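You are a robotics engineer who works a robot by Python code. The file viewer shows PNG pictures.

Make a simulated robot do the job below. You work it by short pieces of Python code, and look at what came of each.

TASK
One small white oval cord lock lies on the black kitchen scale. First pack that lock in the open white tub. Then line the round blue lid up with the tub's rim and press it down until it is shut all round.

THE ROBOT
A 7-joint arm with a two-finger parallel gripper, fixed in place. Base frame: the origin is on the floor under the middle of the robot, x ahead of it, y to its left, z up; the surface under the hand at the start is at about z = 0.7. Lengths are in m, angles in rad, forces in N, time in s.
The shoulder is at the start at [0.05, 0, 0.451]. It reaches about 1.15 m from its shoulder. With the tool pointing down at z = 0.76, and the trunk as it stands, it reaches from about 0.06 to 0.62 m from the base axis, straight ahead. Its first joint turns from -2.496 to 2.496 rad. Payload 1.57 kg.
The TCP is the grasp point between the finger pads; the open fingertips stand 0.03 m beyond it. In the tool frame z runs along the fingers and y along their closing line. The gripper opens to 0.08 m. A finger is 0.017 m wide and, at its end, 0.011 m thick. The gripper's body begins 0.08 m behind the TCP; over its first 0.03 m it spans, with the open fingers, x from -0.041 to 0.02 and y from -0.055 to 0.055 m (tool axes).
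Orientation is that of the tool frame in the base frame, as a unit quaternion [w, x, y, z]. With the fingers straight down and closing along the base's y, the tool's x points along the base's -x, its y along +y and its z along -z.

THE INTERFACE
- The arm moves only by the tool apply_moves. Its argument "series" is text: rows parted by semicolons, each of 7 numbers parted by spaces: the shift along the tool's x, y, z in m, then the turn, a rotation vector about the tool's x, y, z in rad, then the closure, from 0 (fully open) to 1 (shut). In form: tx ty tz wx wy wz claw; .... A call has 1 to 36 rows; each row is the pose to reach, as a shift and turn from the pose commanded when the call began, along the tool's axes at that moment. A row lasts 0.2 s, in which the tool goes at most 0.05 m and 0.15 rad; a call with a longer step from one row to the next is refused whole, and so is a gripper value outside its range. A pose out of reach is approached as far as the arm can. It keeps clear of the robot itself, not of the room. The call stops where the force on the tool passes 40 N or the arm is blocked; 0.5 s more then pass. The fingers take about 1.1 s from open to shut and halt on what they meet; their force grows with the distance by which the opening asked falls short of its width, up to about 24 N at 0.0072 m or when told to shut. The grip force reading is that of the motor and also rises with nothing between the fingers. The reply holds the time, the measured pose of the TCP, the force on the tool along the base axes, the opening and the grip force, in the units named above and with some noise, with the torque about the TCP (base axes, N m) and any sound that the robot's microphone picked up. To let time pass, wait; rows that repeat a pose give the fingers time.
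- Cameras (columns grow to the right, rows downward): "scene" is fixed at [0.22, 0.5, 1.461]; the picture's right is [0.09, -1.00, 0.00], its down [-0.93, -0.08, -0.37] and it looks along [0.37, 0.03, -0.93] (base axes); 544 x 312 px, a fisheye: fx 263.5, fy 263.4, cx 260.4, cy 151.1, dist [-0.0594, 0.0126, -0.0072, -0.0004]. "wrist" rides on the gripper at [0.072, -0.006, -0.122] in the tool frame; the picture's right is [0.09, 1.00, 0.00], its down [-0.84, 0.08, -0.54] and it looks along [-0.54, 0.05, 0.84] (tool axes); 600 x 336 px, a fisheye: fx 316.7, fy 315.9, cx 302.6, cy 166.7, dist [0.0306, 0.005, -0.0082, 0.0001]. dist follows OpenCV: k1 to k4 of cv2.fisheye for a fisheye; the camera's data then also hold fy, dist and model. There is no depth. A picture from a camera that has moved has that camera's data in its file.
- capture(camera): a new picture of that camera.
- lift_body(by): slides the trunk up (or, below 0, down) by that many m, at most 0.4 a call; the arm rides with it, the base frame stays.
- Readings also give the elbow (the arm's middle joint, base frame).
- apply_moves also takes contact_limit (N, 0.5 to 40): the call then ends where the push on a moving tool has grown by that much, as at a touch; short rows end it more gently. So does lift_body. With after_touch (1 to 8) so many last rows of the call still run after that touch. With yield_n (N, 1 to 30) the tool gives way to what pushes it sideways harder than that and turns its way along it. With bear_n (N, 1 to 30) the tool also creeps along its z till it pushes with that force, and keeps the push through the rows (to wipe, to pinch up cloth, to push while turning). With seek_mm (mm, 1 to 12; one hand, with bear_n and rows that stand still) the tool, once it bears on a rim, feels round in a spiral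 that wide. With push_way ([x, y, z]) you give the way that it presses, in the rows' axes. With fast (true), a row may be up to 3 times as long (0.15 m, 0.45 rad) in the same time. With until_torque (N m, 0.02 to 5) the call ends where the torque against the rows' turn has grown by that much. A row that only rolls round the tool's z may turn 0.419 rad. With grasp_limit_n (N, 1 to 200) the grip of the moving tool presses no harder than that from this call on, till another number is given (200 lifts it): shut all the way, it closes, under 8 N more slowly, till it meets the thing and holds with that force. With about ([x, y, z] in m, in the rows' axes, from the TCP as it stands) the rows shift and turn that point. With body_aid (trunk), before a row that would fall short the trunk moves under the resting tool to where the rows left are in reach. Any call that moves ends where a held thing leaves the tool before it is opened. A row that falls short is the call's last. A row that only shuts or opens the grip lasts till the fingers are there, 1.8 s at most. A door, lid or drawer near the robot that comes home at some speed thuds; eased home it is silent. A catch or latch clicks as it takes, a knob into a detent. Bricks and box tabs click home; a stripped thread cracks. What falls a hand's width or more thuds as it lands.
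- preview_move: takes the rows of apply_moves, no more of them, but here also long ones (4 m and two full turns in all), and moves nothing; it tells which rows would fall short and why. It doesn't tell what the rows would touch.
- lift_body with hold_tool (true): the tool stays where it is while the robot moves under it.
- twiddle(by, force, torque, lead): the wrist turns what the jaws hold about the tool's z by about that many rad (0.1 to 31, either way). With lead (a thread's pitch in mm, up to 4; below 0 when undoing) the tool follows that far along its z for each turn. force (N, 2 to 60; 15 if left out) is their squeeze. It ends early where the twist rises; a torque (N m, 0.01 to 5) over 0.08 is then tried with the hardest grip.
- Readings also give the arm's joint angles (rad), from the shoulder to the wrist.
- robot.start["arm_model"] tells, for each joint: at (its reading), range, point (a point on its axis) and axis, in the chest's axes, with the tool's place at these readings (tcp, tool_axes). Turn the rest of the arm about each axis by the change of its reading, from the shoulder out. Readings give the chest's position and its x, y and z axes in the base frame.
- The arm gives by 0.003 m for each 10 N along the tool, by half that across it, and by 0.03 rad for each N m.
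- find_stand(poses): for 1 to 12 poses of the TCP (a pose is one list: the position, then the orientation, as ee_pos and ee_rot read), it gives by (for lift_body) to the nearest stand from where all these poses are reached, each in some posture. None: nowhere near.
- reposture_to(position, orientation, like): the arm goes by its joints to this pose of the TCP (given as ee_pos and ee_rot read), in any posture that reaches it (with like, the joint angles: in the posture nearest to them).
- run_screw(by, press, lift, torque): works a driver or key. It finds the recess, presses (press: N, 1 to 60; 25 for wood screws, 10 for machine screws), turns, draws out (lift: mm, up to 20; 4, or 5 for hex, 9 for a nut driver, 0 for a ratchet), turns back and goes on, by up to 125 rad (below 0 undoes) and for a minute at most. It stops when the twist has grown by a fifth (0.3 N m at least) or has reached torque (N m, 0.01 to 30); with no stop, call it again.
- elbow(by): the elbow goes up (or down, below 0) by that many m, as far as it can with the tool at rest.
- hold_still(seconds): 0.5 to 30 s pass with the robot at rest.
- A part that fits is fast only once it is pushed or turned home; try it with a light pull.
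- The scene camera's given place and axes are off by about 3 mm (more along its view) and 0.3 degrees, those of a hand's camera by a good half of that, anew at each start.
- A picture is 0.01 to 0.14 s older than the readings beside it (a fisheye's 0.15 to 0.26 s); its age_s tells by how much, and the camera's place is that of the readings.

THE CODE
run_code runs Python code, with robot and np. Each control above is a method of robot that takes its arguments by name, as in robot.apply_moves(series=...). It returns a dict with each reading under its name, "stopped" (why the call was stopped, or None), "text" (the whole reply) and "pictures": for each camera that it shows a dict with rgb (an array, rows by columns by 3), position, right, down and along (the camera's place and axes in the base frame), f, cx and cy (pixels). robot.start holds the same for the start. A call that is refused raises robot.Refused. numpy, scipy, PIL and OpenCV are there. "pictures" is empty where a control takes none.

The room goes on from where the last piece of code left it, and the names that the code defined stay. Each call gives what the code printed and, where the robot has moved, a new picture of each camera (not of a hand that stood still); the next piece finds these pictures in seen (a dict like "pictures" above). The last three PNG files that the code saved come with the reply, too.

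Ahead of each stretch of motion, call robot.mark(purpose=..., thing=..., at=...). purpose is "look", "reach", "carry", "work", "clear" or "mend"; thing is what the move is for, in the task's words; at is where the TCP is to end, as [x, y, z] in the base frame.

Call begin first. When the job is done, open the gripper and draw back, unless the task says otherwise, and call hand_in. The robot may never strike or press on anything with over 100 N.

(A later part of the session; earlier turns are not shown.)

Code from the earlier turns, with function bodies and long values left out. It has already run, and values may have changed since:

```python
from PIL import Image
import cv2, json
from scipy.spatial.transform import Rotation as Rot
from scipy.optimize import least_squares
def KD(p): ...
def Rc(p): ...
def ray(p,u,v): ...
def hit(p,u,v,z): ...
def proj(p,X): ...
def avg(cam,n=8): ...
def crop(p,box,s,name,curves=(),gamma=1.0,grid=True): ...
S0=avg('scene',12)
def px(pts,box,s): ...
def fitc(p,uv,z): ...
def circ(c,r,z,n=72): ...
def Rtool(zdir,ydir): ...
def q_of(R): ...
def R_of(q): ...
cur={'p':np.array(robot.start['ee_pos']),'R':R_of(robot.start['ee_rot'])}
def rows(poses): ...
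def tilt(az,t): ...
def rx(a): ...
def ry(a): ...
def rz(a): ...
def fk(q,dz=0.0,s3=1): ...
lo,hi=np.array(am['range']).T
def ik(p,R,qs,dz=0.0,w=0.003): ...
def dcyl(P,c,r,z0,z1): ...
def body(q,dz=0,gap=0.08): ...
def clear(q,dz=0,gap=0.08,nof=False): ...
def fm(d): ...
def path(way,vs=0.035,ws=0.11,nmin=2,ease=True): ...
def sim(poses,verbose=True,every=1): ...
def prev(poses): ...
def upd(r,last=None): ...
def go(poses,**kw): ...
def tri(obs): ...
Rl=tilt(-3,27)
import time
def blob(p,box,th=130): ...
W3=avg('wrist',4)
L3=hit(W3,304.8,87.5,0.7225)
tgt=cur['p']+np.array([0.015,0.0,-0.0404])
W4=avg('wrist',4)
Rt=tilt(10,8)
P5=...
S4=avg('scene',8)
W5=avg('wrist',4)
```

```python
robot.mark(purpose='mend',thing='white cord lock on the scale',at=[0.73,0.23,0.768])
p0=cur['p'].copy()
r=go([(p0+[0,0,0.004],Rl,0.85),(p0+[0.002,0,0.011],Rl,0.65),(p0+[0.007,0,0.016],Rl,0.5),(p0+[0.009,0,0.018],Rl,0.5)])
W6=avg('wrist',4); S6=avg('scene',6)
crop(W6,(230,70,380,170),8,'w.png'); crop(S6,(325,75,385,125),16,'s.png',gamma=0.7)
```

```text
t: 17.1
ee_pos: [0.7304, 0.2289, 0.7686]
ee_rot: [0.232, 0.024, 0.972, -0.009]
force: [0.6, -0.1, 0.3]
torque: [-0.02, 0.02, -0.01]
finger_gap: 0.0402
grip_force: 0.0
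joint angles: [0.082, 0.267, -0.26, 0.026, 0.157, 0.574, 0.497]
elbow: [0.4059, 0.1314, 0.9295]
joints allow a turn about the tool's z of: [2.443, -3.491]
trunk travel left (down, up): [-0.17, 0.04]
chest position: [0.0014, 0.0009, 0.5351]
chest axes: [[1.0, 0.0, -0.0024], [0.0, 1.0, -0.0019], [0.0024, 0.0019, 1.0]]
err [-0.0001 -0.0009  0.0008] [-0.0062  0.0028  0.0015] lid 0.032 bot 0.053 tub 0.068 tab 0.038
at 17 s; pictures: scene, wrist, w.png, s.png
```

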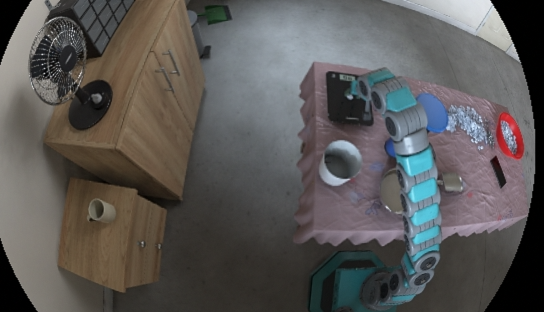

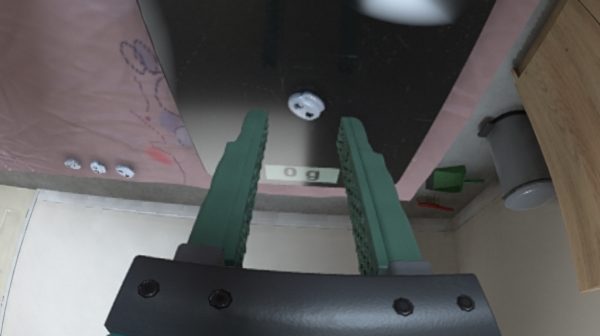

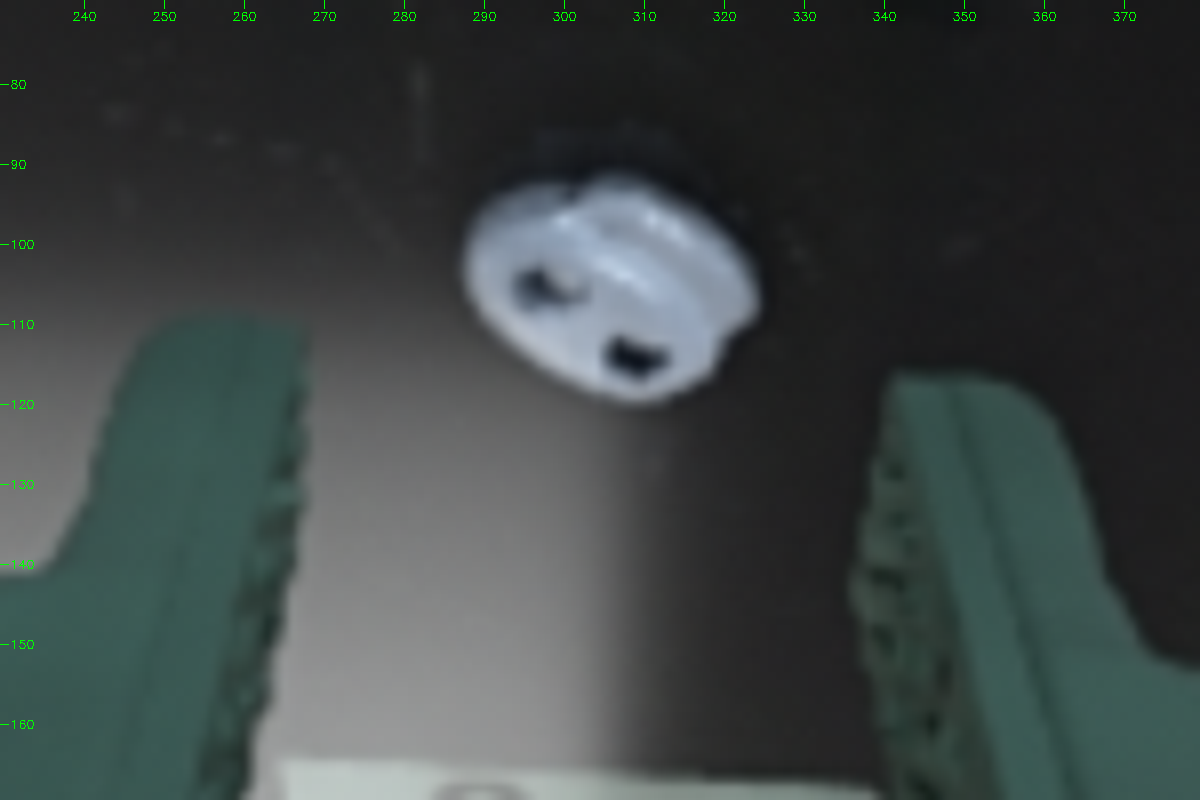

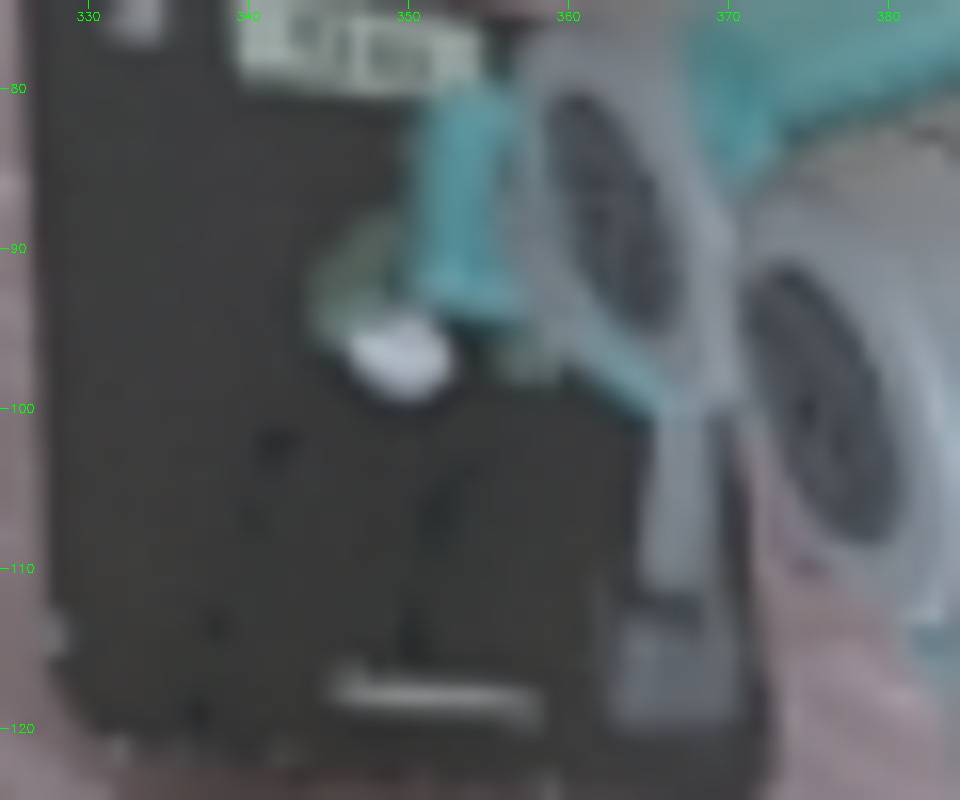

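```python
def ortho(p,c,z,half=0.03,n=600,marks=()):
    xs=c[0]+np.linspace(half,-half,n); ys=c[1]+np.linspace(half,-half,n)
    X,Y=np.meshgrid(xs,ys,indexing='ij'); uv=proj(p,np.stack([X.ravel(),Y.ravel(),np.full(X.size,z)],1)).astype(np.float32)
    im=cv2.remap(np.clip(p['rgb'],0,255).astype(np.uint8),uv[:,0].reshape(n,n),uv[:,1].reshape(n,n),cv2.INTER_CUBIC)
    st=0.005 if half<0.04 else 0.02
    for x in np.arange(np.ceil(xs[-1]/st)*st,xs[0],st):
        i=int((xs[0]-x)/(2*half)*(n-1)); cv2.line(im,(0,i),(12,i),(0,255,0),1); cv2.putText(im,'%.3f'%x,(14,i+4),0,0.35,(0,255,0),1)
    for y in np.arange(np.ceil(ys[-1]/st)*st,ys[0],st):
        j=int((ys[0]-y)/(2*half)*(n-1)); cv2.line(im,(j,0),(j,12),(0,255,0),1); cv2.putText(im,'%.3f'%y,(j-14,24),0,0.35,(0,255,0),1)
    return im
Image.fromarray(np.hstack([ortho(W4,(0.738,0.229),0.7225),ortho(W6,(0.738,0.229),0.7225)])).save('o.png')
for dz in (0,0.038):
  for az in (5,-3,-20,-38):
    for t in (20,23,26,29,32,36):
        R=tilt(az,t); p=np.array([0.745,0.229,0.7195])-R@np.array([0.0065,0,0.03])
        q,e=ik(p,R,cur['q'],dz)
        if e<0.001: print(dz,az,t,q.round(2),fm(clear(q,dz,0.04,True)))
```

```text
0 5 20 [-0.08  0.35 -0.15 -0.07  0.06  0.67  0.32] lid -0.004 bot 0.016 tub 0.086 tab -0.014
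0 5 23 [ 0.09  0.31 -0.24 -0.02  0.18  0.61  0.36] lid -0.002 bot 0.018 tub 0.084 tab 0.011
0 5 26 [ 0.1   0.26 -0.26  0.05  0.24  0.54  0.33] lid 0.011 bot 0.032 tub 0.077 tab 0.041
0 5 29 [ 0.07  0.23 -0.25  0.11  0.25  0.48  0.31] lid 0.017 bot 0.038 tub 0.071 tab 0.062
0 5 32 [ 0.04  0.2  -0.25  0.15  0.26  0.43  0.29] lid 0.022 bot 0.042 tub 0.065 tab 0.077
0 5 36 [-0.    0.18 -0.24  0.2   0.26  0.37  0.27] lid 0.027 bot 0.047 tub 0.059 tab 0.079
0 -3 20 [-0.19  0.36 -0.11 -0.07 -0.05  0.68  0.42] lid 0.013 bot 0.033 tub 0.071 tab -0.015
0 -3 23 [ 0.03  0.32 -0.23 -0.03  0.08  0.63  0.49] lid 0.012 bot 0.032 tub 0.076 tab 0.003
0 -3 26 [ 0.08  0.28 -0.26  0.03  0.15  0.57  0.5 ] lid 0.022 bot 0.042 tub 0.068 tab 0.031
0 -3 29 [ 0.08  0.24 -0.27  0.08  0.19  0.51  0.49] lid 0.034 bot 0.054 tub 0.061 tab 0.052
0 -3 32 [ 0.07  0.22 -0.28  0.12  0.2   0.46  0.48] lid 0.040 bot 0.060 tub 0.055 tab 0.069
0 -3 36 [ 0.05  0.19 -0.29  0.17  0.22  0.4   0.47] lid 0.049 bot 0.069 tub 0.047 tab 0.079
0 -20 23 [-0.3   0.36 -0.09 -0.07 -0.23  0.68  0.68] lid 0.050 bot 0.069 tub 0.049 tab -0.012
0 -20 26 [-0.07  0.34 -0.22 -0.05 -0.11  0.65  0.77] lid 0.046 bot 0.065 tub 0.063 tab -0.004
0 -20 29 [ 0.02  0.3  -0.27 -0.01 -0.05  0.61  0.81] lid 0.055 bot 0.074 tub 0.055 tab 0.015
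0 -20 32 [ 0.06  0.27 -0.3   0.03 -0.01  0.56  0.84] lid 0.067 bot 0.087 tub 0.048 tab 0.033
0 -20 36 [ 0.09  0.24 -0.34  0.08  0.03  0.51  0.87] lid 0.083 bot 0.103 tub 0.040 tab 0.053
0 -38 32 [-0.34  0.37 -0.13 -0.06 -0.47  0.68  0.98] lid 0.104 bot 0.116 tub 0.018 tab -0.015
0 -38 36 [-0.15  0.35 -0.25 -0.05 -0.4   0.67  1.07] lid 0.107 bot 0.115 tub 0.026 tab -0.012
0.038 5 20 [ 0.11  0.31 -0.26  0.01  0.21  0.59  0.36] lid -0.004 bot 0.016 tub 0.091 tab 0.042
0.038 5 23 [ 0.1   0.27 -0.26  0.07  0.25  0.52  0.33] lid 0.009 bot 0.030 tub 0.084 tab 0.065
0.038 5 26 [ 0.07  0.24 -0.26  0.12  0.26  0.47  0.3 ] lid 0.020 bot 0.040 tub 0.077 tab 0.081
0.038 5 29 [ 0.04  0.21 -0.25  0.17  0.26  0.42  0.28] lid 0.022 bot 0.042 tub 0.071 tab 0.093
0.038 5 32 [ 0.    0.2  -0.25  0.2   0.26  0.38  0.27] lid 0.025 bot 0.045 tub 0.065 tab 0.089
0.038 5 36 [-0.04  0.17 -0.24  0.24  0.25  0.33  0.26] lid 0.028 bot 0.048 tub 0.059 tab 0.079
0.038 -3 20 [ 0.06  0.32 -0.24 -0.01  0.13  0.61  0.5 ] lid 0.006 bot 0.026 tub 0.084 tab 0.037
0.038 -3 23 [ 0.08  0.28 -0.27  0.05  0.18  0.55  0.49] lid 0.018 bot 0.039 tub 0.076 tab 0.059
0.038 -3 26 [ 0.08  0.25 -0.28  0.1   0.2   0.5   0.48] lid 0.031 bot 0.051 tub 0.068 tab 0.075
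0.038 -3 29 [ 0.06  0.22 -0.28  0.14  0.22  0.45  0.47] lid 0.038 bot 0.058 tub 0.061 tab 0.088
0.038 -3 32 [ 0.05  0.2  -0.29  0.17  0.23  0.41  0.47] lid 0.043 bot 0.063 tub 0.055 tab 0.089
0.038 -3 36 [ 0.02  0.18 -0.3   0.22  0.23  0.36  0.47] lid 0.050 bot 0.070 tub 0.047 tab 0.079
0.038 -20 20 [-0.1   0.36 -0.18 -0.06 -0.09  0.67  0.76] lid 0.027 bot 0.047 tub 0.078 tab 0.014
0.038 -20 23 [-0.01  0.33 -0.25 -0.01 -0.02  0.62  0.8 ] lid 0.034 bot 0.054 tub 0.071 tab 0.032
0.038 -20 26 [ 0.04  0.3  -0.28  0.03  0.01  0.58  0.83] lid 0.046 bot 0.066 tub 0.063 tab 0.049
0.038 -20 29 [ 0.06  0.27 -0.31  0.06  0.04  0.54  0.84] lid 0.059 bot 0.079 tub 0.055 tab 0.063
0.038 -20 32 [ 0.08  0.25 -0.33  0.09  0.06  0.5   0.86] lid 0.071 bot 0.091 tub 0.048 tab 0.074
0.038 -20 36 [ 0.1   0.22 -0.36  0.13  0.08  0.46  0.88] lid 0.087 bot 0.107 tub 0.040 tab 0.079
0.038 -38 26 [-0.26  0.37 -0.15 -0.06 -0.33  0.68  1.02] lid 0.074 bot 0.090 tub 0.046 tab 0.009
0.038 -38 29 [-0.13  0.36 -0.23 -0.05 -0.29  0.67  1.08] lid 0.076 bot 0.092 tub 0.051 tab 0.012
0.038 -38 32 [-0.07  0.35 -0.28 -0.03 -0.27  0.65  1.13] lid 0.082 bot 0.099 tub 0.059 tab 0.022
0.038 -38 36 [-0.01  0.33 -0.33 -0.   -0.26  0.62  1.18] lid 0.094 bot 0.111 tub 0.061 tab 0.033
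at 17 s; pictures: o.png
```

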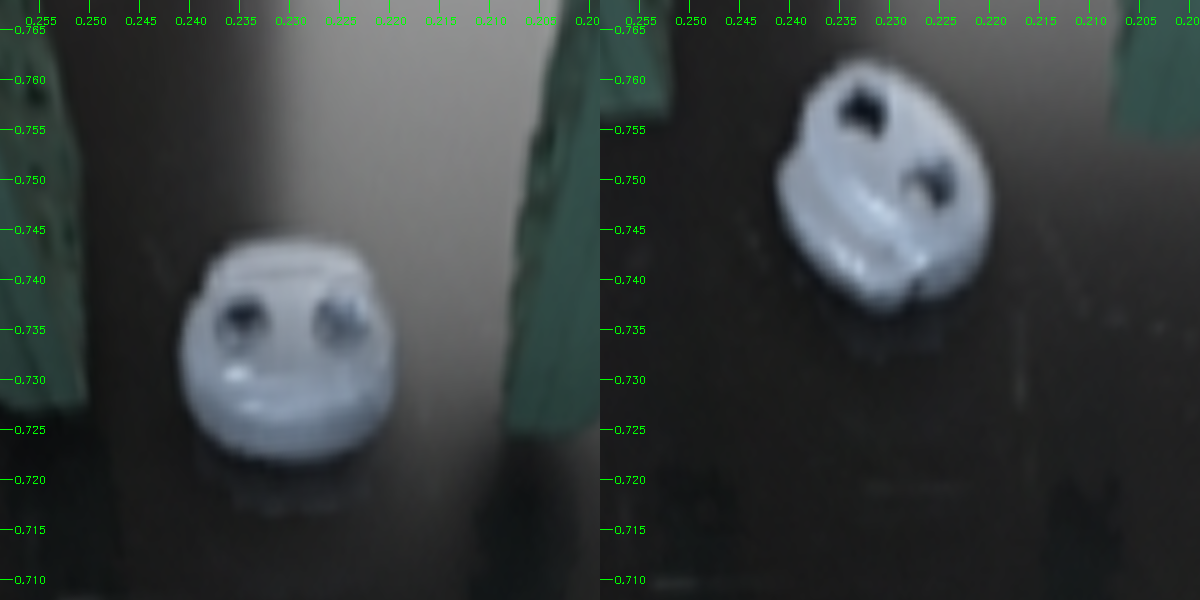

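```python
cn=np.array([0.007,0,0.03])
corner=p0+Rl@cn+np.array([0.0202,0.001,-0.0008])
Rl2=tilt(-6,28.5); g2=corner-Rl2@cn
robot.mark(purpose='mend',thing='white cord lock on the scale',at=[float(x) for x in g2])
P=path([(g2+[-0.001,0,0.005],Rl2,0.55),(g2,Rl2,0.6)],vs=0.008); sim(P); print(prev(P))
r=go(P)
W7=avg('wrist',4)
crop(W7,(230,70,380,210),7,'w.png'); Image.fromarray(ortho(W7,(0.748,0.229),0.7225)).save('o.png')
```

```text
0 [0.732 0.23  0.766] [ 0.08  0.27 -0.26  0.03  0.15  0.57  0.51] e0.0000 lid 0.031 bot 0.051 tub 0.067 tab 0.037
1 [0.736 0.231 0.762] [ 0.08  0.27 -0.27  0.03  0.14  0.56  0.54] e0.0000 lid 0.033 bot 0.053 tub 0.066 tab 0.034
2 [0.739 0.231 0.756] [ 0.08  0.27 -0.27  0.04  0.13  0.55  0.56] e0.0000 lid 0.034 bot 0.054 tub 0.064 tab 0.028
3 [0.741 0.231 0.751] [ 0.08  0.27 -0.27  0.04  0.13  0.54  0.56] e0.0000 lid 0.034 bot 0.054 tub 0.064 tab 0.023
4 [0.741 0.231 0.749] [ 0.08  0.27 -0.28  0.05  0.13  0.54  0.56] e0.0000 lid 0.034 bot 0.054 tub 0.063 tab 0.020
every row is in reach
t: 18.8
ee_pos: [0.7402, 0.2321, 0.749]
ee_rot: [0.247, 0.05, 0.968, -0.013]
force: [-0.7, 1.1, 0.8]
torque: [0.0, 0.01, -0.01]
finger_gap: 0.034
grip_force: 0.1
joint angles: [0.082, 0.26, -0.276, 0.056, 0.141, 0.534, 0.559]
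elbow: [0.406, 0.1396, 0.9241]
joints allow a turn about the tool's z of: [2.443, -3.491]
trunk travel left (down, up): [-0.17, 0.04]
chest position: [0.0013, 0.001, 0.5351]
chest axes: [[1.0, 0.0, -0.0023], [0.0, 1.0, -0.002], [0.0023, 0.002, 1.0]]
err [-0.0008  0.0008  0.0002] [-0.0007 -0.0022  0.0014] lid 0.036 bot 0.056 tub 0.061 tab 0.021
at 19 s; pictures: scene, wrist, w.png, o.png
```

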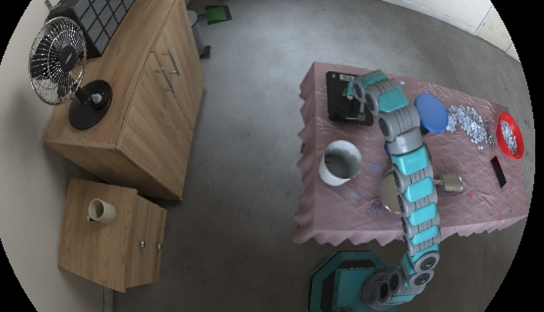

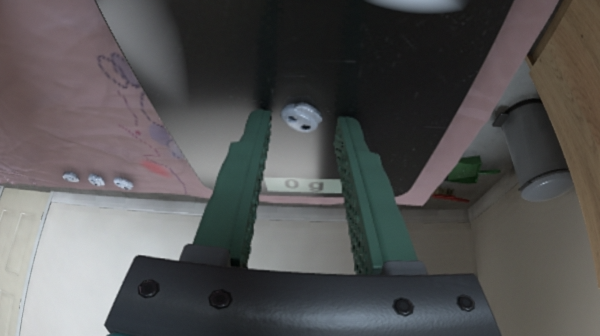

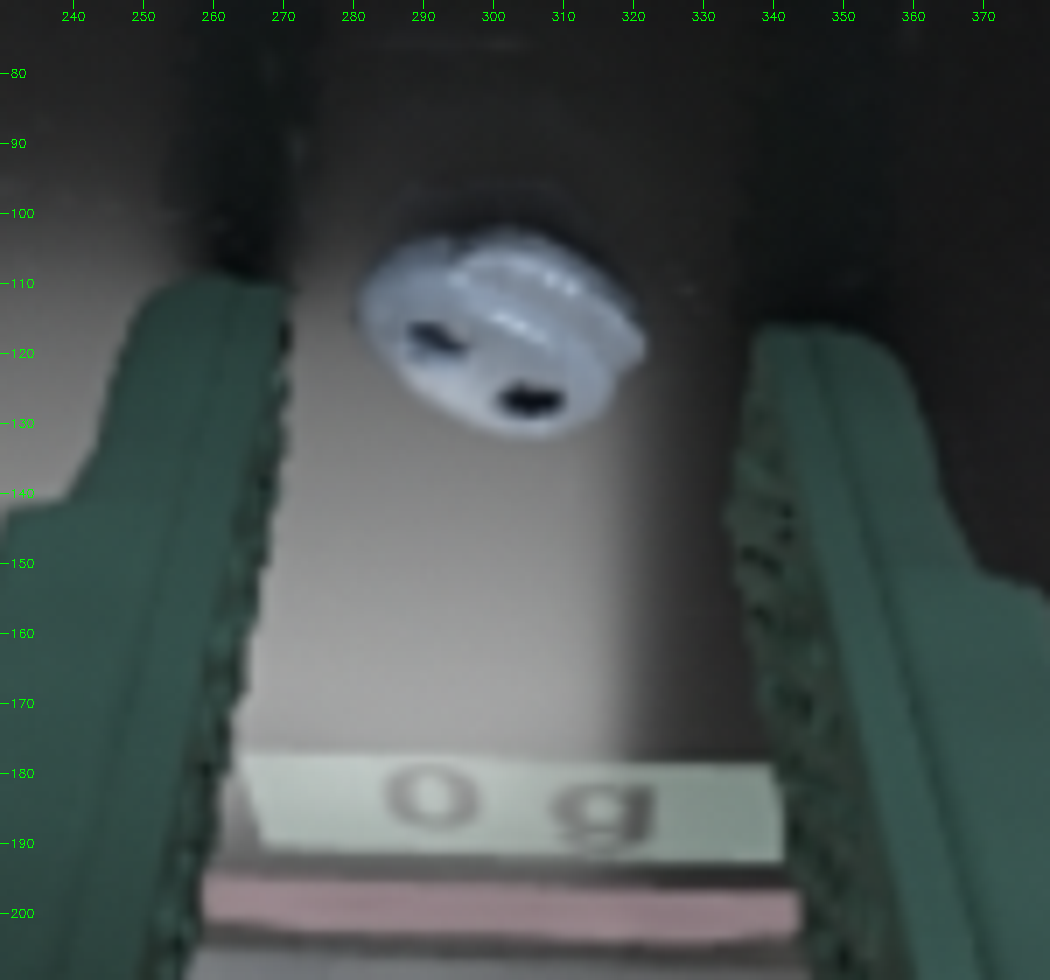

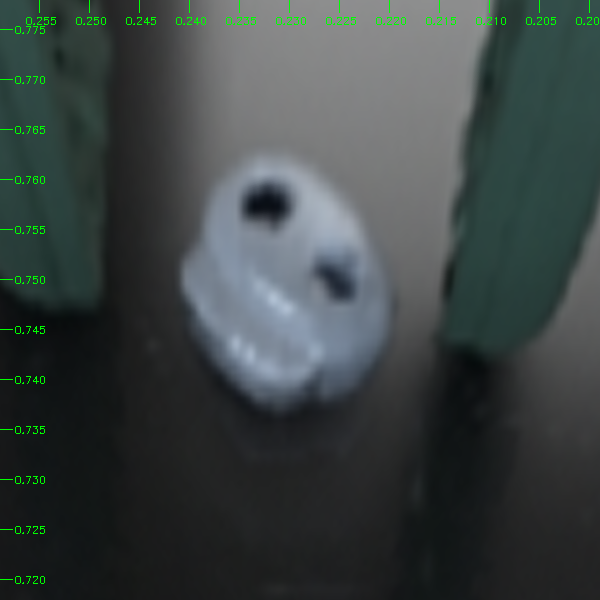

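```python
g3=cur['p']+np.array([0.0012,-0.001,-0.0008])
r=go([(g3,Rl2,0.65),(g3,Rl2,1.0)],grasp_limit_n=4)
W8=avg('wrist',4)
crop(W8,(230,70,380,210),7,'w.png')
```

```text
t: 20.9
ee_pos: [0.7414, 0.23, 0.7492]
ee_rot: [0.245, 0.051, 0.968, -0.014]
force: [-0.2, 0.8, 1.2]
torque: [-0.01, 0.01, -0.03]
finger_gap: 0.0195
grip_force: 4.9
joint angles: [0.082, 0.264, -0.274, 0.049, 0.136, 0.541, 0.557]
elbow: [0.4071, 0.1373, 0.9239]
joints allow a turn about the tool's z of: [2.443, -3.491]
trunk travel left (down, up): [-0.17, 0.04]
chest position: [0.0013, 0.001, 0.5351]
chest axes: [[1.0, 0.0, -0.0023], [0.0, 1.0, -0.002], [0.0023, 0.002, 1.0]]
err [-0.0008 -0.0003  0.0012] [-0.0019  0.0017 -0.0011] lid 0.034 bot 0.054 tub 0.063 tab 0.022
at 21 s; pictures: scene, wrist, w.png
```

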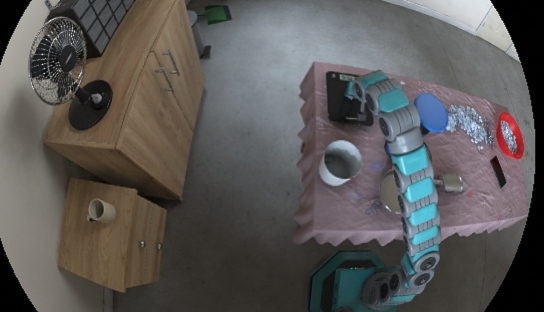

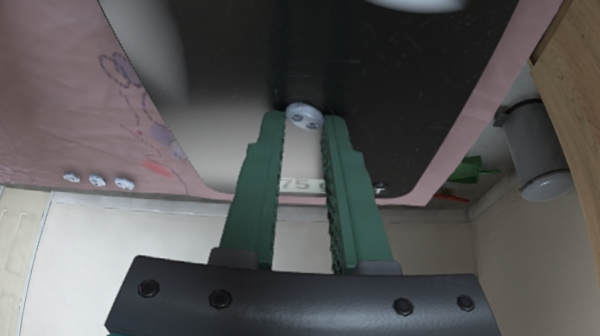

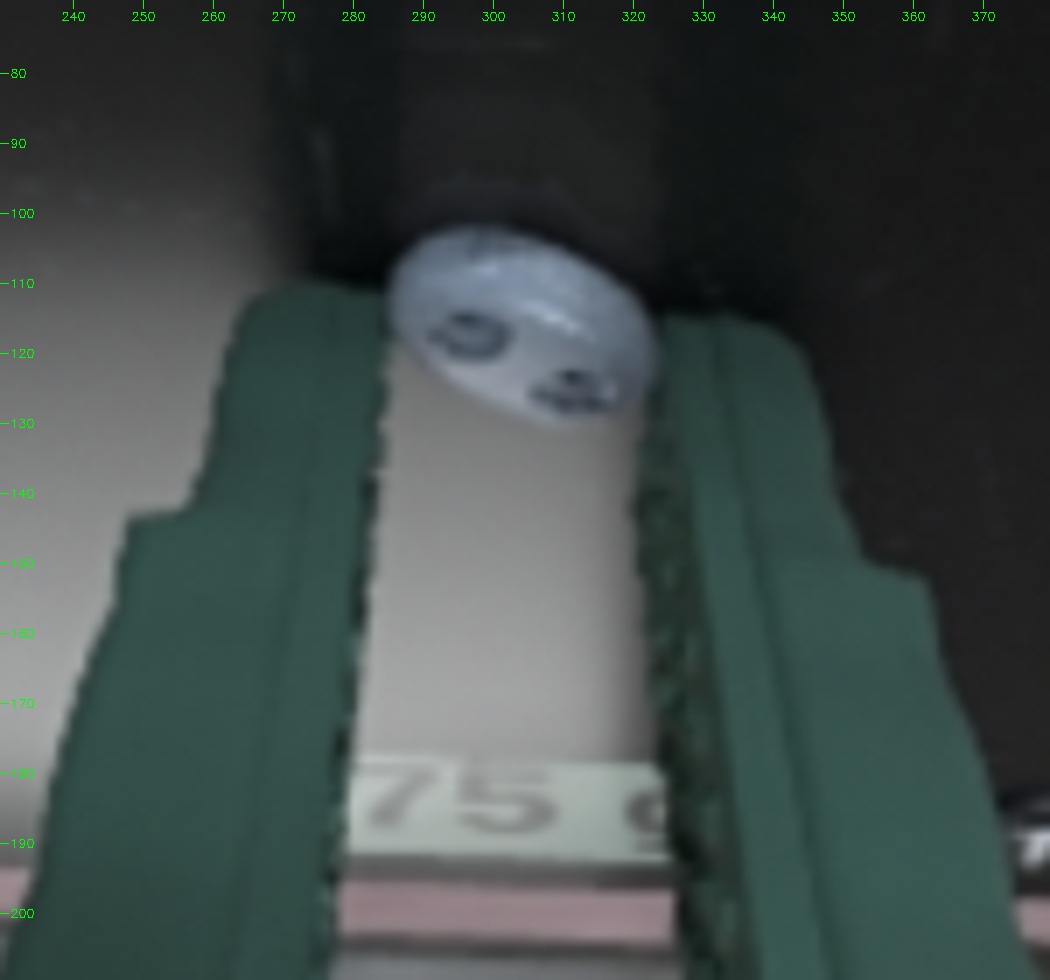

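```python
robot.mark(purpose='carry',thing='white cord lock to the white tub',at=[0.478,0.293,0.75])
P=path([((0.732,0.232,0.768),Rl2,1),((0.705,0.238,0.798),tilt(-4,28),1)],vs=0.02); sim(P); print(prev(P))
r=go(P)
crop(avg('wrist',3),(230,70,380,210),7,'w.png')
```

```text
0 [0.74  0.231 0.752] [ 0.08  0.27 -0.27  0.04  0.13  0.55  0.56] e0.0000 lid 0.034 bot 0.054 tub 0.064 tab 0.024
1 [0.735 0.231 0.762] [ 0.08  0.27 -0.27  0.04  0.13  0.56  0.56] e0.0000 lid 0.037 bot 0.057 tub 0.063 tab 0.034
2 [0.727 0.233 0.776] [ 0.07  0.26 -0.27  0.03  0.13  0.57  0.56] e0.0000 lid 0.043 bot 0.064 tub 0.063 tab 0.041
3 [0.717 0.235 0.787] [ 0.07  0.26 -0.26  0.03  0.15  0.58  0.55] e0.0000 lid 0.051 bot 0.072 tub 0.063 tab 0.045
4 [0.709 0.237 0.795] [ 0.07  0.25 -0.26  0.03  0.16  0.58  0.53] e0.0000 lid 0.058 bot 0.078 tub 0.065 tab 0.050
5 [0.705 0.238 0.798] [ 0.06  0.24 -0.26  0.03  0.17  0.58  0.53] e0.0000 lid 0.061 bot 0.081 tub 0.065 tab 0.052
every row is in reach
t: 23.1
ee_pos: [0.7048, 0.2387, 0.7984]
ee_rot: [0.241, 0.032, 0.97, -0.009]
force: [-0.2, -0.6, -0.5]
torque: [0.0, 0.02, 0.01]
finger_gap: 0.0116
grip_force: 0.0
joint angles: [0.063, 0.241, -0.258, 0.037, 0.173, 0.579, 0.52]
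elbow: [0.3815, 0.1372, 0.9524]
joints allow a turn about the tool's z of: [2.443, -3.491]
trunk travel left (down, up): [-0.17, 0.04]
chest position: [0.0013, 0.001, 0.5351]
chest axes: [[1.0, 0.0, -0.0022], [0.0, 1.0, -0.002], [0.0022, 0.002, 1.0]]
stopped in row 6: the held thing left the tool; the commanded pose is now the measured one
err [-0.0002  0.0007  0.0004] [-0.0019  0.0017  0.0034] lid 0.062 bot 0.082 tub 0.066 tab 0.054
at 23 s; pictures: scene, wrist, w.png
```

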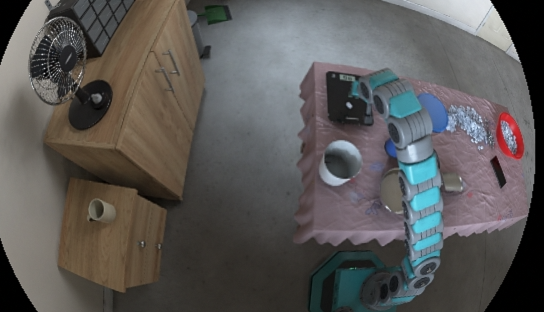

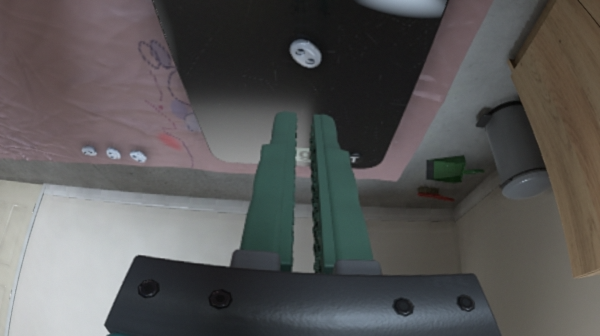

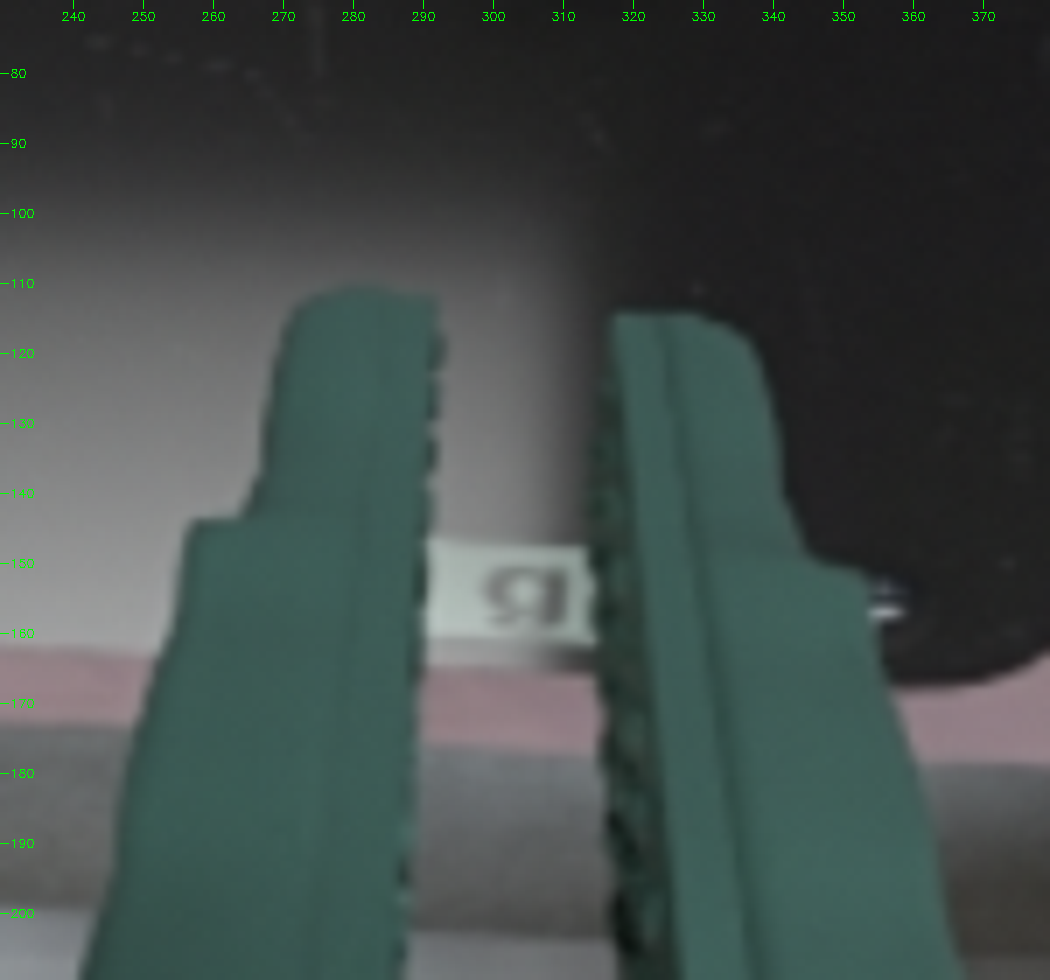

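```python
cur['c']=0.85
W9=avg('wrist',5); S9=avg('scene',8)
crop(W9,(270,25,340,85),14,'w.png'); Image.fromarray(np.hstack([ortho(W9,(0.712,0.232),0.7225),ortho(S9,(0.712,0.232),0.7225)])).save('o.png')
print(hit(W9,305.5,53.5,0.7225))
```

```text
[0.71090394 0.23661265 0.7225    ]
at 23 s; pictures: w.png, o.png
```

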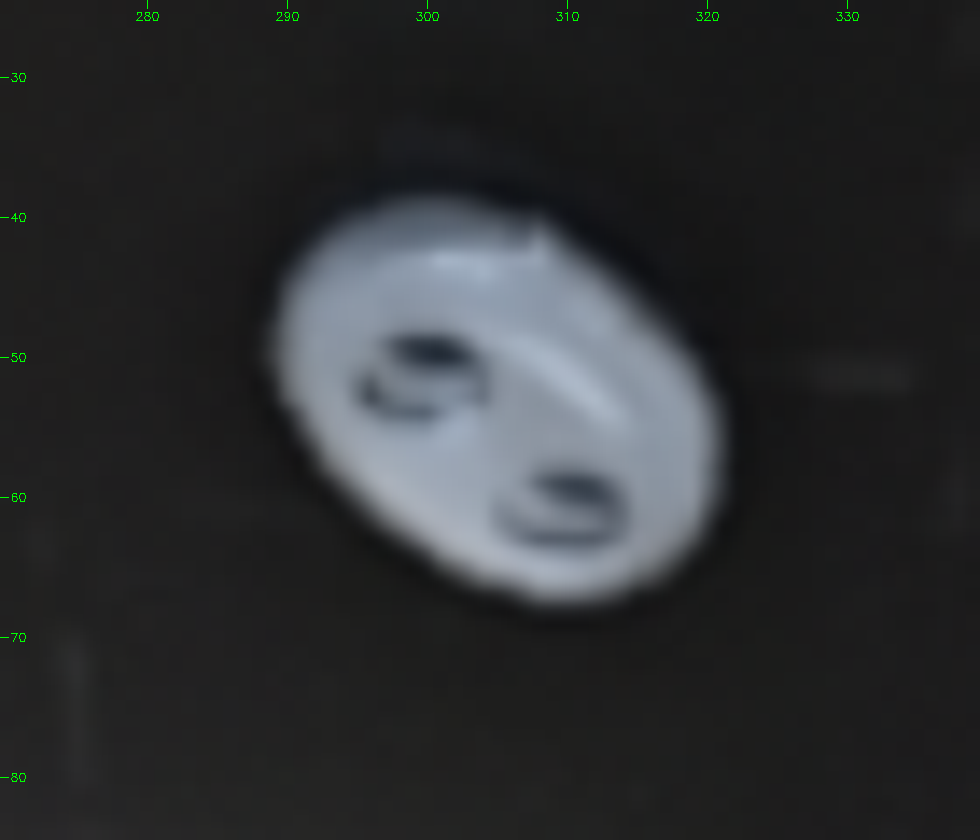

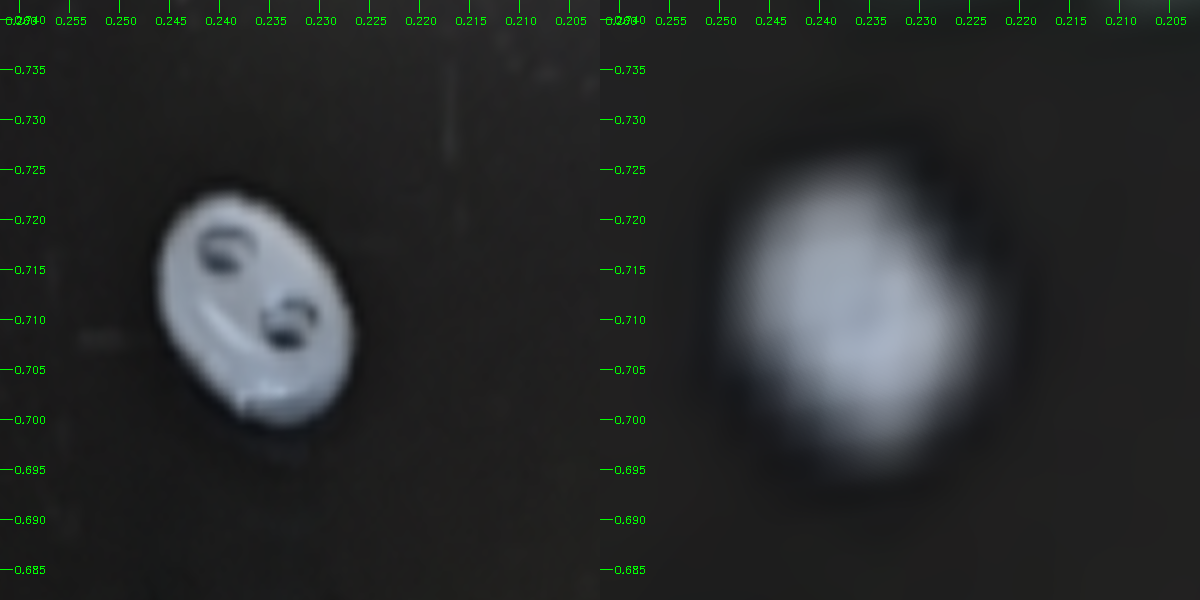

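```python
time.sleep(1.0)
def ik3(p,R,qs,j3,dz):
    def f(q):
        a,b,_=fk(q,dz); return np.r_[a-p,0.3*Rot.from_matrix(b@R.T).as_rotvec(),0.5*(q[2]-j3)]
    r=least_squares(f,np.clip(qs,lo+1e-4,hi-1e-4),bounds=(lo,hi)); return r.x,np.linalg.norm(r.fun[:6])
def tl2(az,t,fa):
    az,t,fa=np.radians([az,t,fa]); return Rtool([np.sin(t)*np.cos(az),np.sin(t)*np.sin(az),-np.cos(t)],[-np.sin(fa),np.cos(fa),0])
for dz in (0,0.038):
  for az in (41,30,20):
    for t in (10,14,18,22,27,33):
        R=tl2(az,t,az); p=np.array([0.711,0.2365,0.7195])-R@cn; out=[]
        for j3 in (-0.1,-0.26,-0.35,-0.45,-0.55):
            q,e=ik3(p,R,cur['q'],j3,dz)
            if e<0.0005: c=clear(q,dz,0.03,True); out.append('j3 %.2f lid %.3f tub %.3f tab %.3f'%(j3,c['lid'],c['tub'],c['tab']))
        print(dz,az,t,' | '.join(out))
W9=avg('wrist',5); Image.fromarray(ortho(W9,(0.712,0.232),0.7225)).save('o.png')
```

```text
0 41 10 
0 41 14 
0 41 18 j3 -0.10 lid -0.024 tub 0.107 tab 0.027
0 41 22 j3 -0.10 lid -0.019 tub 0.103 tab 0.052 | j3 -0.26 lid -0.028 tub 0.103 tab 0.042
0 41 27 j3 -0.10 lid -0.031 tub 0.098 tab 0.075 | j3 -0.26 lid -0.032 tub 0.098 tab 0.075 | j3 -0.35 lid -0.035 tub 0.098 tab 0.074
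0 41 33 j3 -0.10 lid -0.050 tub 0.092 tab 0.087 | j3 -0.26 lid -0.050 tub 0.092 tab 0.087 | j3 -0.35 lid -0.051 tub 0.092 tab 0.087 | j3 -0.45 lid -0.053 tub 0.092 tab 0.087
0 30 10 
0 30 14 
0 30 18 j3 -0.10 lid -0.008 tub 0.104 tab 0.035 | j3 -0.26 lid -0.034 tub 0.104 tab -0.008
0 30 22 j3 -0.10 lid -0.007 tub 0.099 tab 0.060 | j3 -0.26 lid -0.012 tub 0.099 tab 0.052 | j3 -0.35 lid -0.025 tub 0.099 tab 0.030
0 30 27 j3 -0.10 lid -0.014 tub 0.093 tab 0.082 | j3 -0.26 lid -0.015 tub 0.093 tab 0.083 | j3 -0.35 lid -0.017 tub 0.093 tab 0.084 | j3 -0.45 lid -0.030 tub 0.093 tab 0.062
0 30 33 j3 -0.10 lid -0.025 tub 0.083 tab 0.087 | j3 -0.26 lid -0.023 tub 0.083 tab 0.087 | j3 -0.35 lid -0.023 tub 0.083 tab 0.087 | j3 -0.45 lid -0.024 tub 0.083 tab 0.087 | j3 -0.55 lid -0.028 tub 0.083 tab 0.087
0 20 10 
0 20 14 
0 20 18 j3 -0.10 lid 0.006 tub 0.087 tab 0.038 | j3 -0.26 lid -0.015 tub 0.087 tab 0.009
0 20 22 j3 -0.10 lid 0.008 tub 0.080 tab 0.062 | j3 -0.26 lid 0.003 tub 0.080 tab 0.055 | j3 -0.35 lid -0.007 tub 0.080 tab 0.039
0 20 27 j3 -0.10 lid 0.005 tub 0.072 tab 0.084 | j3 -0.26 lid 0.005 tub 0.072 tab 0.085 | j3 -0.35 lid 0.003 tub 0.072 tab 0.086 | j3 -0.45 lid -0.007 tub 0.072 tab 0.073
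0 20 33 j3 -0.10 lid 0.001 tub 0.064 tab 0.087 | j3 -0.26 lid 0.002 tub 0.064 tab 0.087 | j3 -0.35 lid 0.003 tub 0.064 tab 0.087 | j3 -0.45 lid 0.003 tub 0.064 tab 0.087 | j3 -0.55 lid -0.001 tub 0.064 tab 0.087
0.038 41 10 
0.038 41 14 j3 -0.10 lid -0.014 tub 0.112 tab 0.050
0.038 41 18 j3 -0.10 lid -0.007 tub 0.107 tab 0.070 | j3 -0.26 lid -0.019 tub 0.107 tab 0.063 | j3 -0.35 lid -0.050 tub 0.107 tab 0.020
0.038 41 22 j3 -0.10 lid -0.012 tub 0.103 tab 0.086 | j3 -0.26 lid -0.015 tub 0.103 tab 0.085 | j3 -0.35 lid -0.020 tub 0.103 tab 0.083
0.038 41 27 j3 -0.10 lid -0.027 tub 0.098 tab 0.101 | j3 -0.26 lid -0.028 tub 0.098 tab 0.101 | j3 -0.35 lid -0.029 tub 0.098 tab 0.101 | j3 -0.45 lid -0.033 tub 0.098 tab 0.101
0.038 41 33 j3 -0.10 lid -0.047 tub 0.092 tab 0.087 | j3 -0.26 lid -0.047 tub 0.092 tab 0.087 | j3 -0.35 lid -0.048 tub 0.092 tab 0.087 | j3 -0.45 lid -0.049 tub 0.092 tab 0.087 | j3 -0.55 lid -0.051 tub 0.092 tab 0.087
0.038 30 10 
0.038 30 14 j3 -0.10 lid -0.002 tub 0.110 tab 0.055 | j3 -0.26 lid -0.027 tub 0.110 tab 0.027
0.038 30 18 j3 -0.10 lid 0.005 tub 0.104 tab 0.075 | j3 -0.26 lid -0.005 tub 0.104 tab 0.069 | j3 -0.35 lid -0.024 tub 0.104 tab 0.053
0.038 30 22 j3 -0.10 lid -0.001 tub 0.099 tab 0.091 | j3 -0.26 lid -0.003 tub 0.099 tab 0.090 | j3 -0.35 lid -0.008 tub 0.099 tab 0.090 | j3 -0.45 lid -0.029 tub 0.099 tab 0.061
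0.038 30 27 j3 -0.10 lid -0.012 tub 0.093 tab 0.101 | j3 -0.26 lid -0.012 tub 0.093 tab 0.101 | j3 -0.35 lid -0.013 tub 0.093 tab 0.101 | j3 -0.45 lid -0.015 tub 0.093 tab 0.101
0.038 30 33 j3 -0.10 lid -0.024 tub 0.083 tab 0.087 | j3 -0.26 lid -0.022 tub 0.083 tab 0.087 | j3 -0.35 lid -0.022 tub 0.083 tab 0.087 | j3 -0.45 lid -0.021 tub 0.083 tab 0.087 | j3 -0.55 lid -0.022 tub 0.083 tab 0.087
0.038 20 10 
0.038 20 14 j3 -0.10 lid 0.008 tub 0.095 tab 0.057 | j3 -0.26 lid -0.015 tub 0.095 tab 0.034
0.038 20 18 j3 -0.10 lid 0.016 tub 0.087 tab 0.077 | j3 -0.26 lid 0.007 tub 0.087 tab 0.071 | j3 -0.35 lid -0.009 tub 0.087 tab 0.059
0.038 20 22 j3 -0.10 lid 0.013 tub 0.080 tab 0.093 | j3 -0.26 lid 0.011 tub 0.080 tab 0.092 | j3 -0.35 lid 0.007 tub 0.080 tab 0.092 | j3 -0.45 lid -0.009 tub 0.080 tab 0.074
0.038 20 27 j3 -0.10 lid 0.007 tub 0.072 tab 0.101 | j3 -0.26 lid 0.007 tub 0.072 tab 0.101 | j3 -0.35 lid 0.007 tub 0.072 tab 0.101 | j3 -0.45 lid 0.005 tub 0.072 tab 0.101 | j3 -0.55 lid -0.014 tub 0.072 tab 0.089
0.038 20 33 j3 -0.10 lid 0.001 tub 0.064 tab 0.087 | j3 -0.26 lid 0.003 tub 0.064 tab 0.087 | j3 -0.35 lid 0.004 tub 0.064 tab 0.087 | j3 -0.45 lid 0.005 tub 0.064 tab 0.087 | j3 -0.55 lid 0.004 tub 0.064 tab 0.087
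at 23 s; pictures: o.png
```

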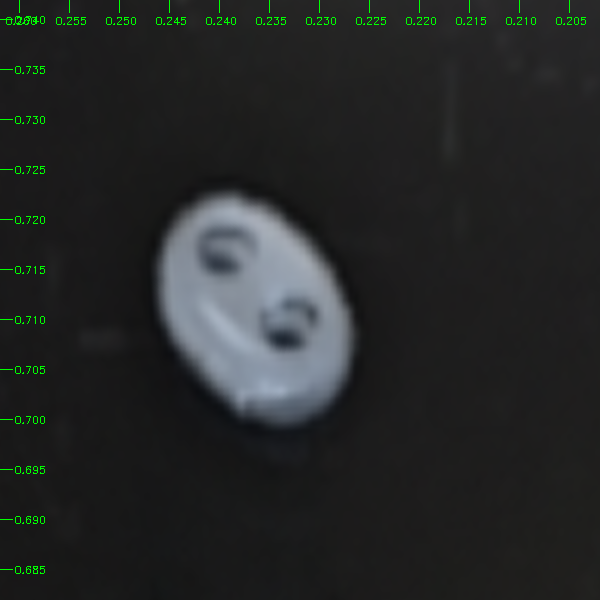

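```python
dz=0.038
for c_,az,ts in [((0.711,0.2365),0,(16,18,20)),((0.711,0.2365),5,(16,18,20)),((0.675,0.268),-20,(12,15,18)),((0.675,0.268),15,(6,8,10,12)),((0.668,0.26),-25,(12,15,18)),((0.668,0.26),12,(4,6,8,10))]:
    for t in ts:
        R=tilt(az,t); p=np.array([c_[0]-0.004,c_[1],0.7195])-R@cn; out=[]
        for j3 in (-0.1,-0.18,-0.26):
            q,e=ik3(p,R,cur['q'],j3,dz)
            if e<0.0005: c=clear(q,dz,0.03,True); out.append('j3 %.2f j6 %.2f lid %.3f tub %.3f tab %.3f'%(j3,q[5],c['lid'],c['tub'],c['tab']))
        print(c_,az,t,' | '.join(out))
Image.fromarray(ortho(S0,(0.72,0.232),0.7195,half=0.14,n=800)).save('o.png')
```

```text
(0.711, 0.2365) 0 16 j3 -0.10 j6 0.57 lid 0.033 tub 0.065 tab 0.068 | j3 -0.18 j6 0.58 lid 0.029 tub 0.065 tab 0.063 | j3 -0.26 j6 0.60 lid 0.020 tub 0.065 tab 0.056
(0.711, 0.2365) 0 18 j3 -0.10 j6 0.54 lid 0.039 tub 0.059 tab 0.077 | j3 -0.18 j6 0.55 lid 0.036 tub 0.059 tab 0.073 | j3 -0.26 j6 0.56 lid 0.030 tub 0.059 tab 0.069
(0.711, 0.2365) 0 20 j3 -0.10 j6 0.51 lid 0.043 tub 0.054 tab 0.085 | j3 -0.18 j6 0.52 lid 0.042 tub 0.054 tab 0.082 | j3 -0.26 j6 0.53 lid 0.039 tub 0.054 tab 0.080
(0.711, 0.2365) 5 16 j3 -0.10 j6 0.56 lid 0.029 tub 0.069 tab 0.069 | j3 -0.18 j6 0.57 lid 0.025 tub 0.069 tab 0.065 | j3 -0.26 j6 0.60 lid 0.017 tub 0.069 tab 0.059
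(0.711, 0.2365) 5 18 j3 -0.10 j6 0.53 lid 0.035 tub 0.064 tab 0.078 | j3 -0.18 j6 0.54 lid 0.032 tub 0.064 tab 0.075 | j3 -0.26 j6 0.56 lid 0.026 tub 0.064 tab 0.072
(0.711, 0.2365) 5 20 j3 -0.10 j6 0.50 lid 0.036 tub 0.059 tab 0.086 | j3 -0.18 j6 0.51 lid 0.035 tub 0.059 tab 0.084 | j3 -0.26 j6 0.52 lid 0.033 tub 0.059 tab 0.083
(0.675, 0.268) -20 12 j3 -0.10 j6 0.64 lid 0.069 tub 0.043 tab 0.059 | j3 -0.18 j6 0.66 lid 0.061 tub 0.043 tab 0.051
(0.675, 0.268) -20 15 j3 -0.10 j6 0.60 lid 0.082 tub 0.035 tab 0.071 | j3 -0.18 j6 0.61 lid 0.077 tub 0.035 tab 0.066 | j3 -0.26 j6 0.64 lid 0.068 tub 0.035 tab 0.057
(0.675, 0.268) -20 18 j3 -0.10 j6 0.56 lid 0.095 tub 0.027 tab 0.082 | j3 -0.18 j6 0.57 lid 0.092 tub 0.027 tab 0.077 | j3 -0.26 j6 0.59 lid 0.086 tub 0.027 tab 0.072
(0.675, 0.268) 15 6 
(0.675, 0.268) 15 8 j3 -0.10 j6 0.66 lid 0.036 tub 0.063 tab 0.049
(0.675, 0.268) 15 10 j3 -0.10 j6 0.62 lid 0.044 tub 0.058 tab 0.062 | j3 -0.18 j6 0.64 lid 0.036 tub 0.058 tab 0.055 | j3 -0.26 j6 0.67 lid 0.021 tub 0.058 tab 0.040
(0.675, 0.268) 15 12 j3 -0.10 j6 0.59 lid 0.050 tub 0.053 tab 0.072 | j3 -0.18 j6 0.60 lid 0.045 tub 0.053 tab 0.068 | j3 -0.26 j6 0.62 lid 0.036 tub 0.053 tab 0.061
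(0.668, 0.26) -25 12 j3 -0.10 j6 0.63 lid 0.071 tub 0.041 tab 0.065 | j3 -0.18 j6 0.65 lid 0.065 tub 0.041 tab 0.059 | j3 -0.26 j6 0.68 lid 0.053 tub 0.041 tab 0.047
(0.668, 0.26) -25 15 j3 -0.10 j6 0.60 lid 0.085 tub 0.033 tab 0.076 | j3 -0.18 j6 0.61 lid 0.081 tub 0.033 tab 0.071 | j3 -0.26 j6 0.63 lid 0.073 tub 0.033 tab 0.064
(0.668, 0.26) -25 18 j3 -0.10 j6 0.57 lid 0.097 tub 0.026 tab 0.085 | j3 -0.18 j6 0.58 lid 0.095 tub 0.026 tab 0.081 | j3 -0.26 j6 0.59 lid 0.090 tub 0.026 tab 0.077
(0.668, 0.26) 12 4 
(0.668, 0.26) 12 6 j3 -0.10 j6 0.68 lid 0.032 tub 0.064 tab 0.047
(0.668, 0.26) 12 8 j3 -0.10 j6 0.64 lid 0.041 tub 0.059 tab 0.060 | j3 -0.18 j6 0.66 lid 0.032 tub 0.059 tab 0.053
(0.668, 0.26) 12 10 j3 -0.10 j6 0.60 lid 0.048 tub 0.054 tab 0.071 | j3 -0.18 j6 0.62 lid 0.043 tub 0.054 tab 0.066 | j3 -0.26 j6 0.64 lid 0.032 tub 0.054 tab 0.058
at 23 s; pictures: o.png
```

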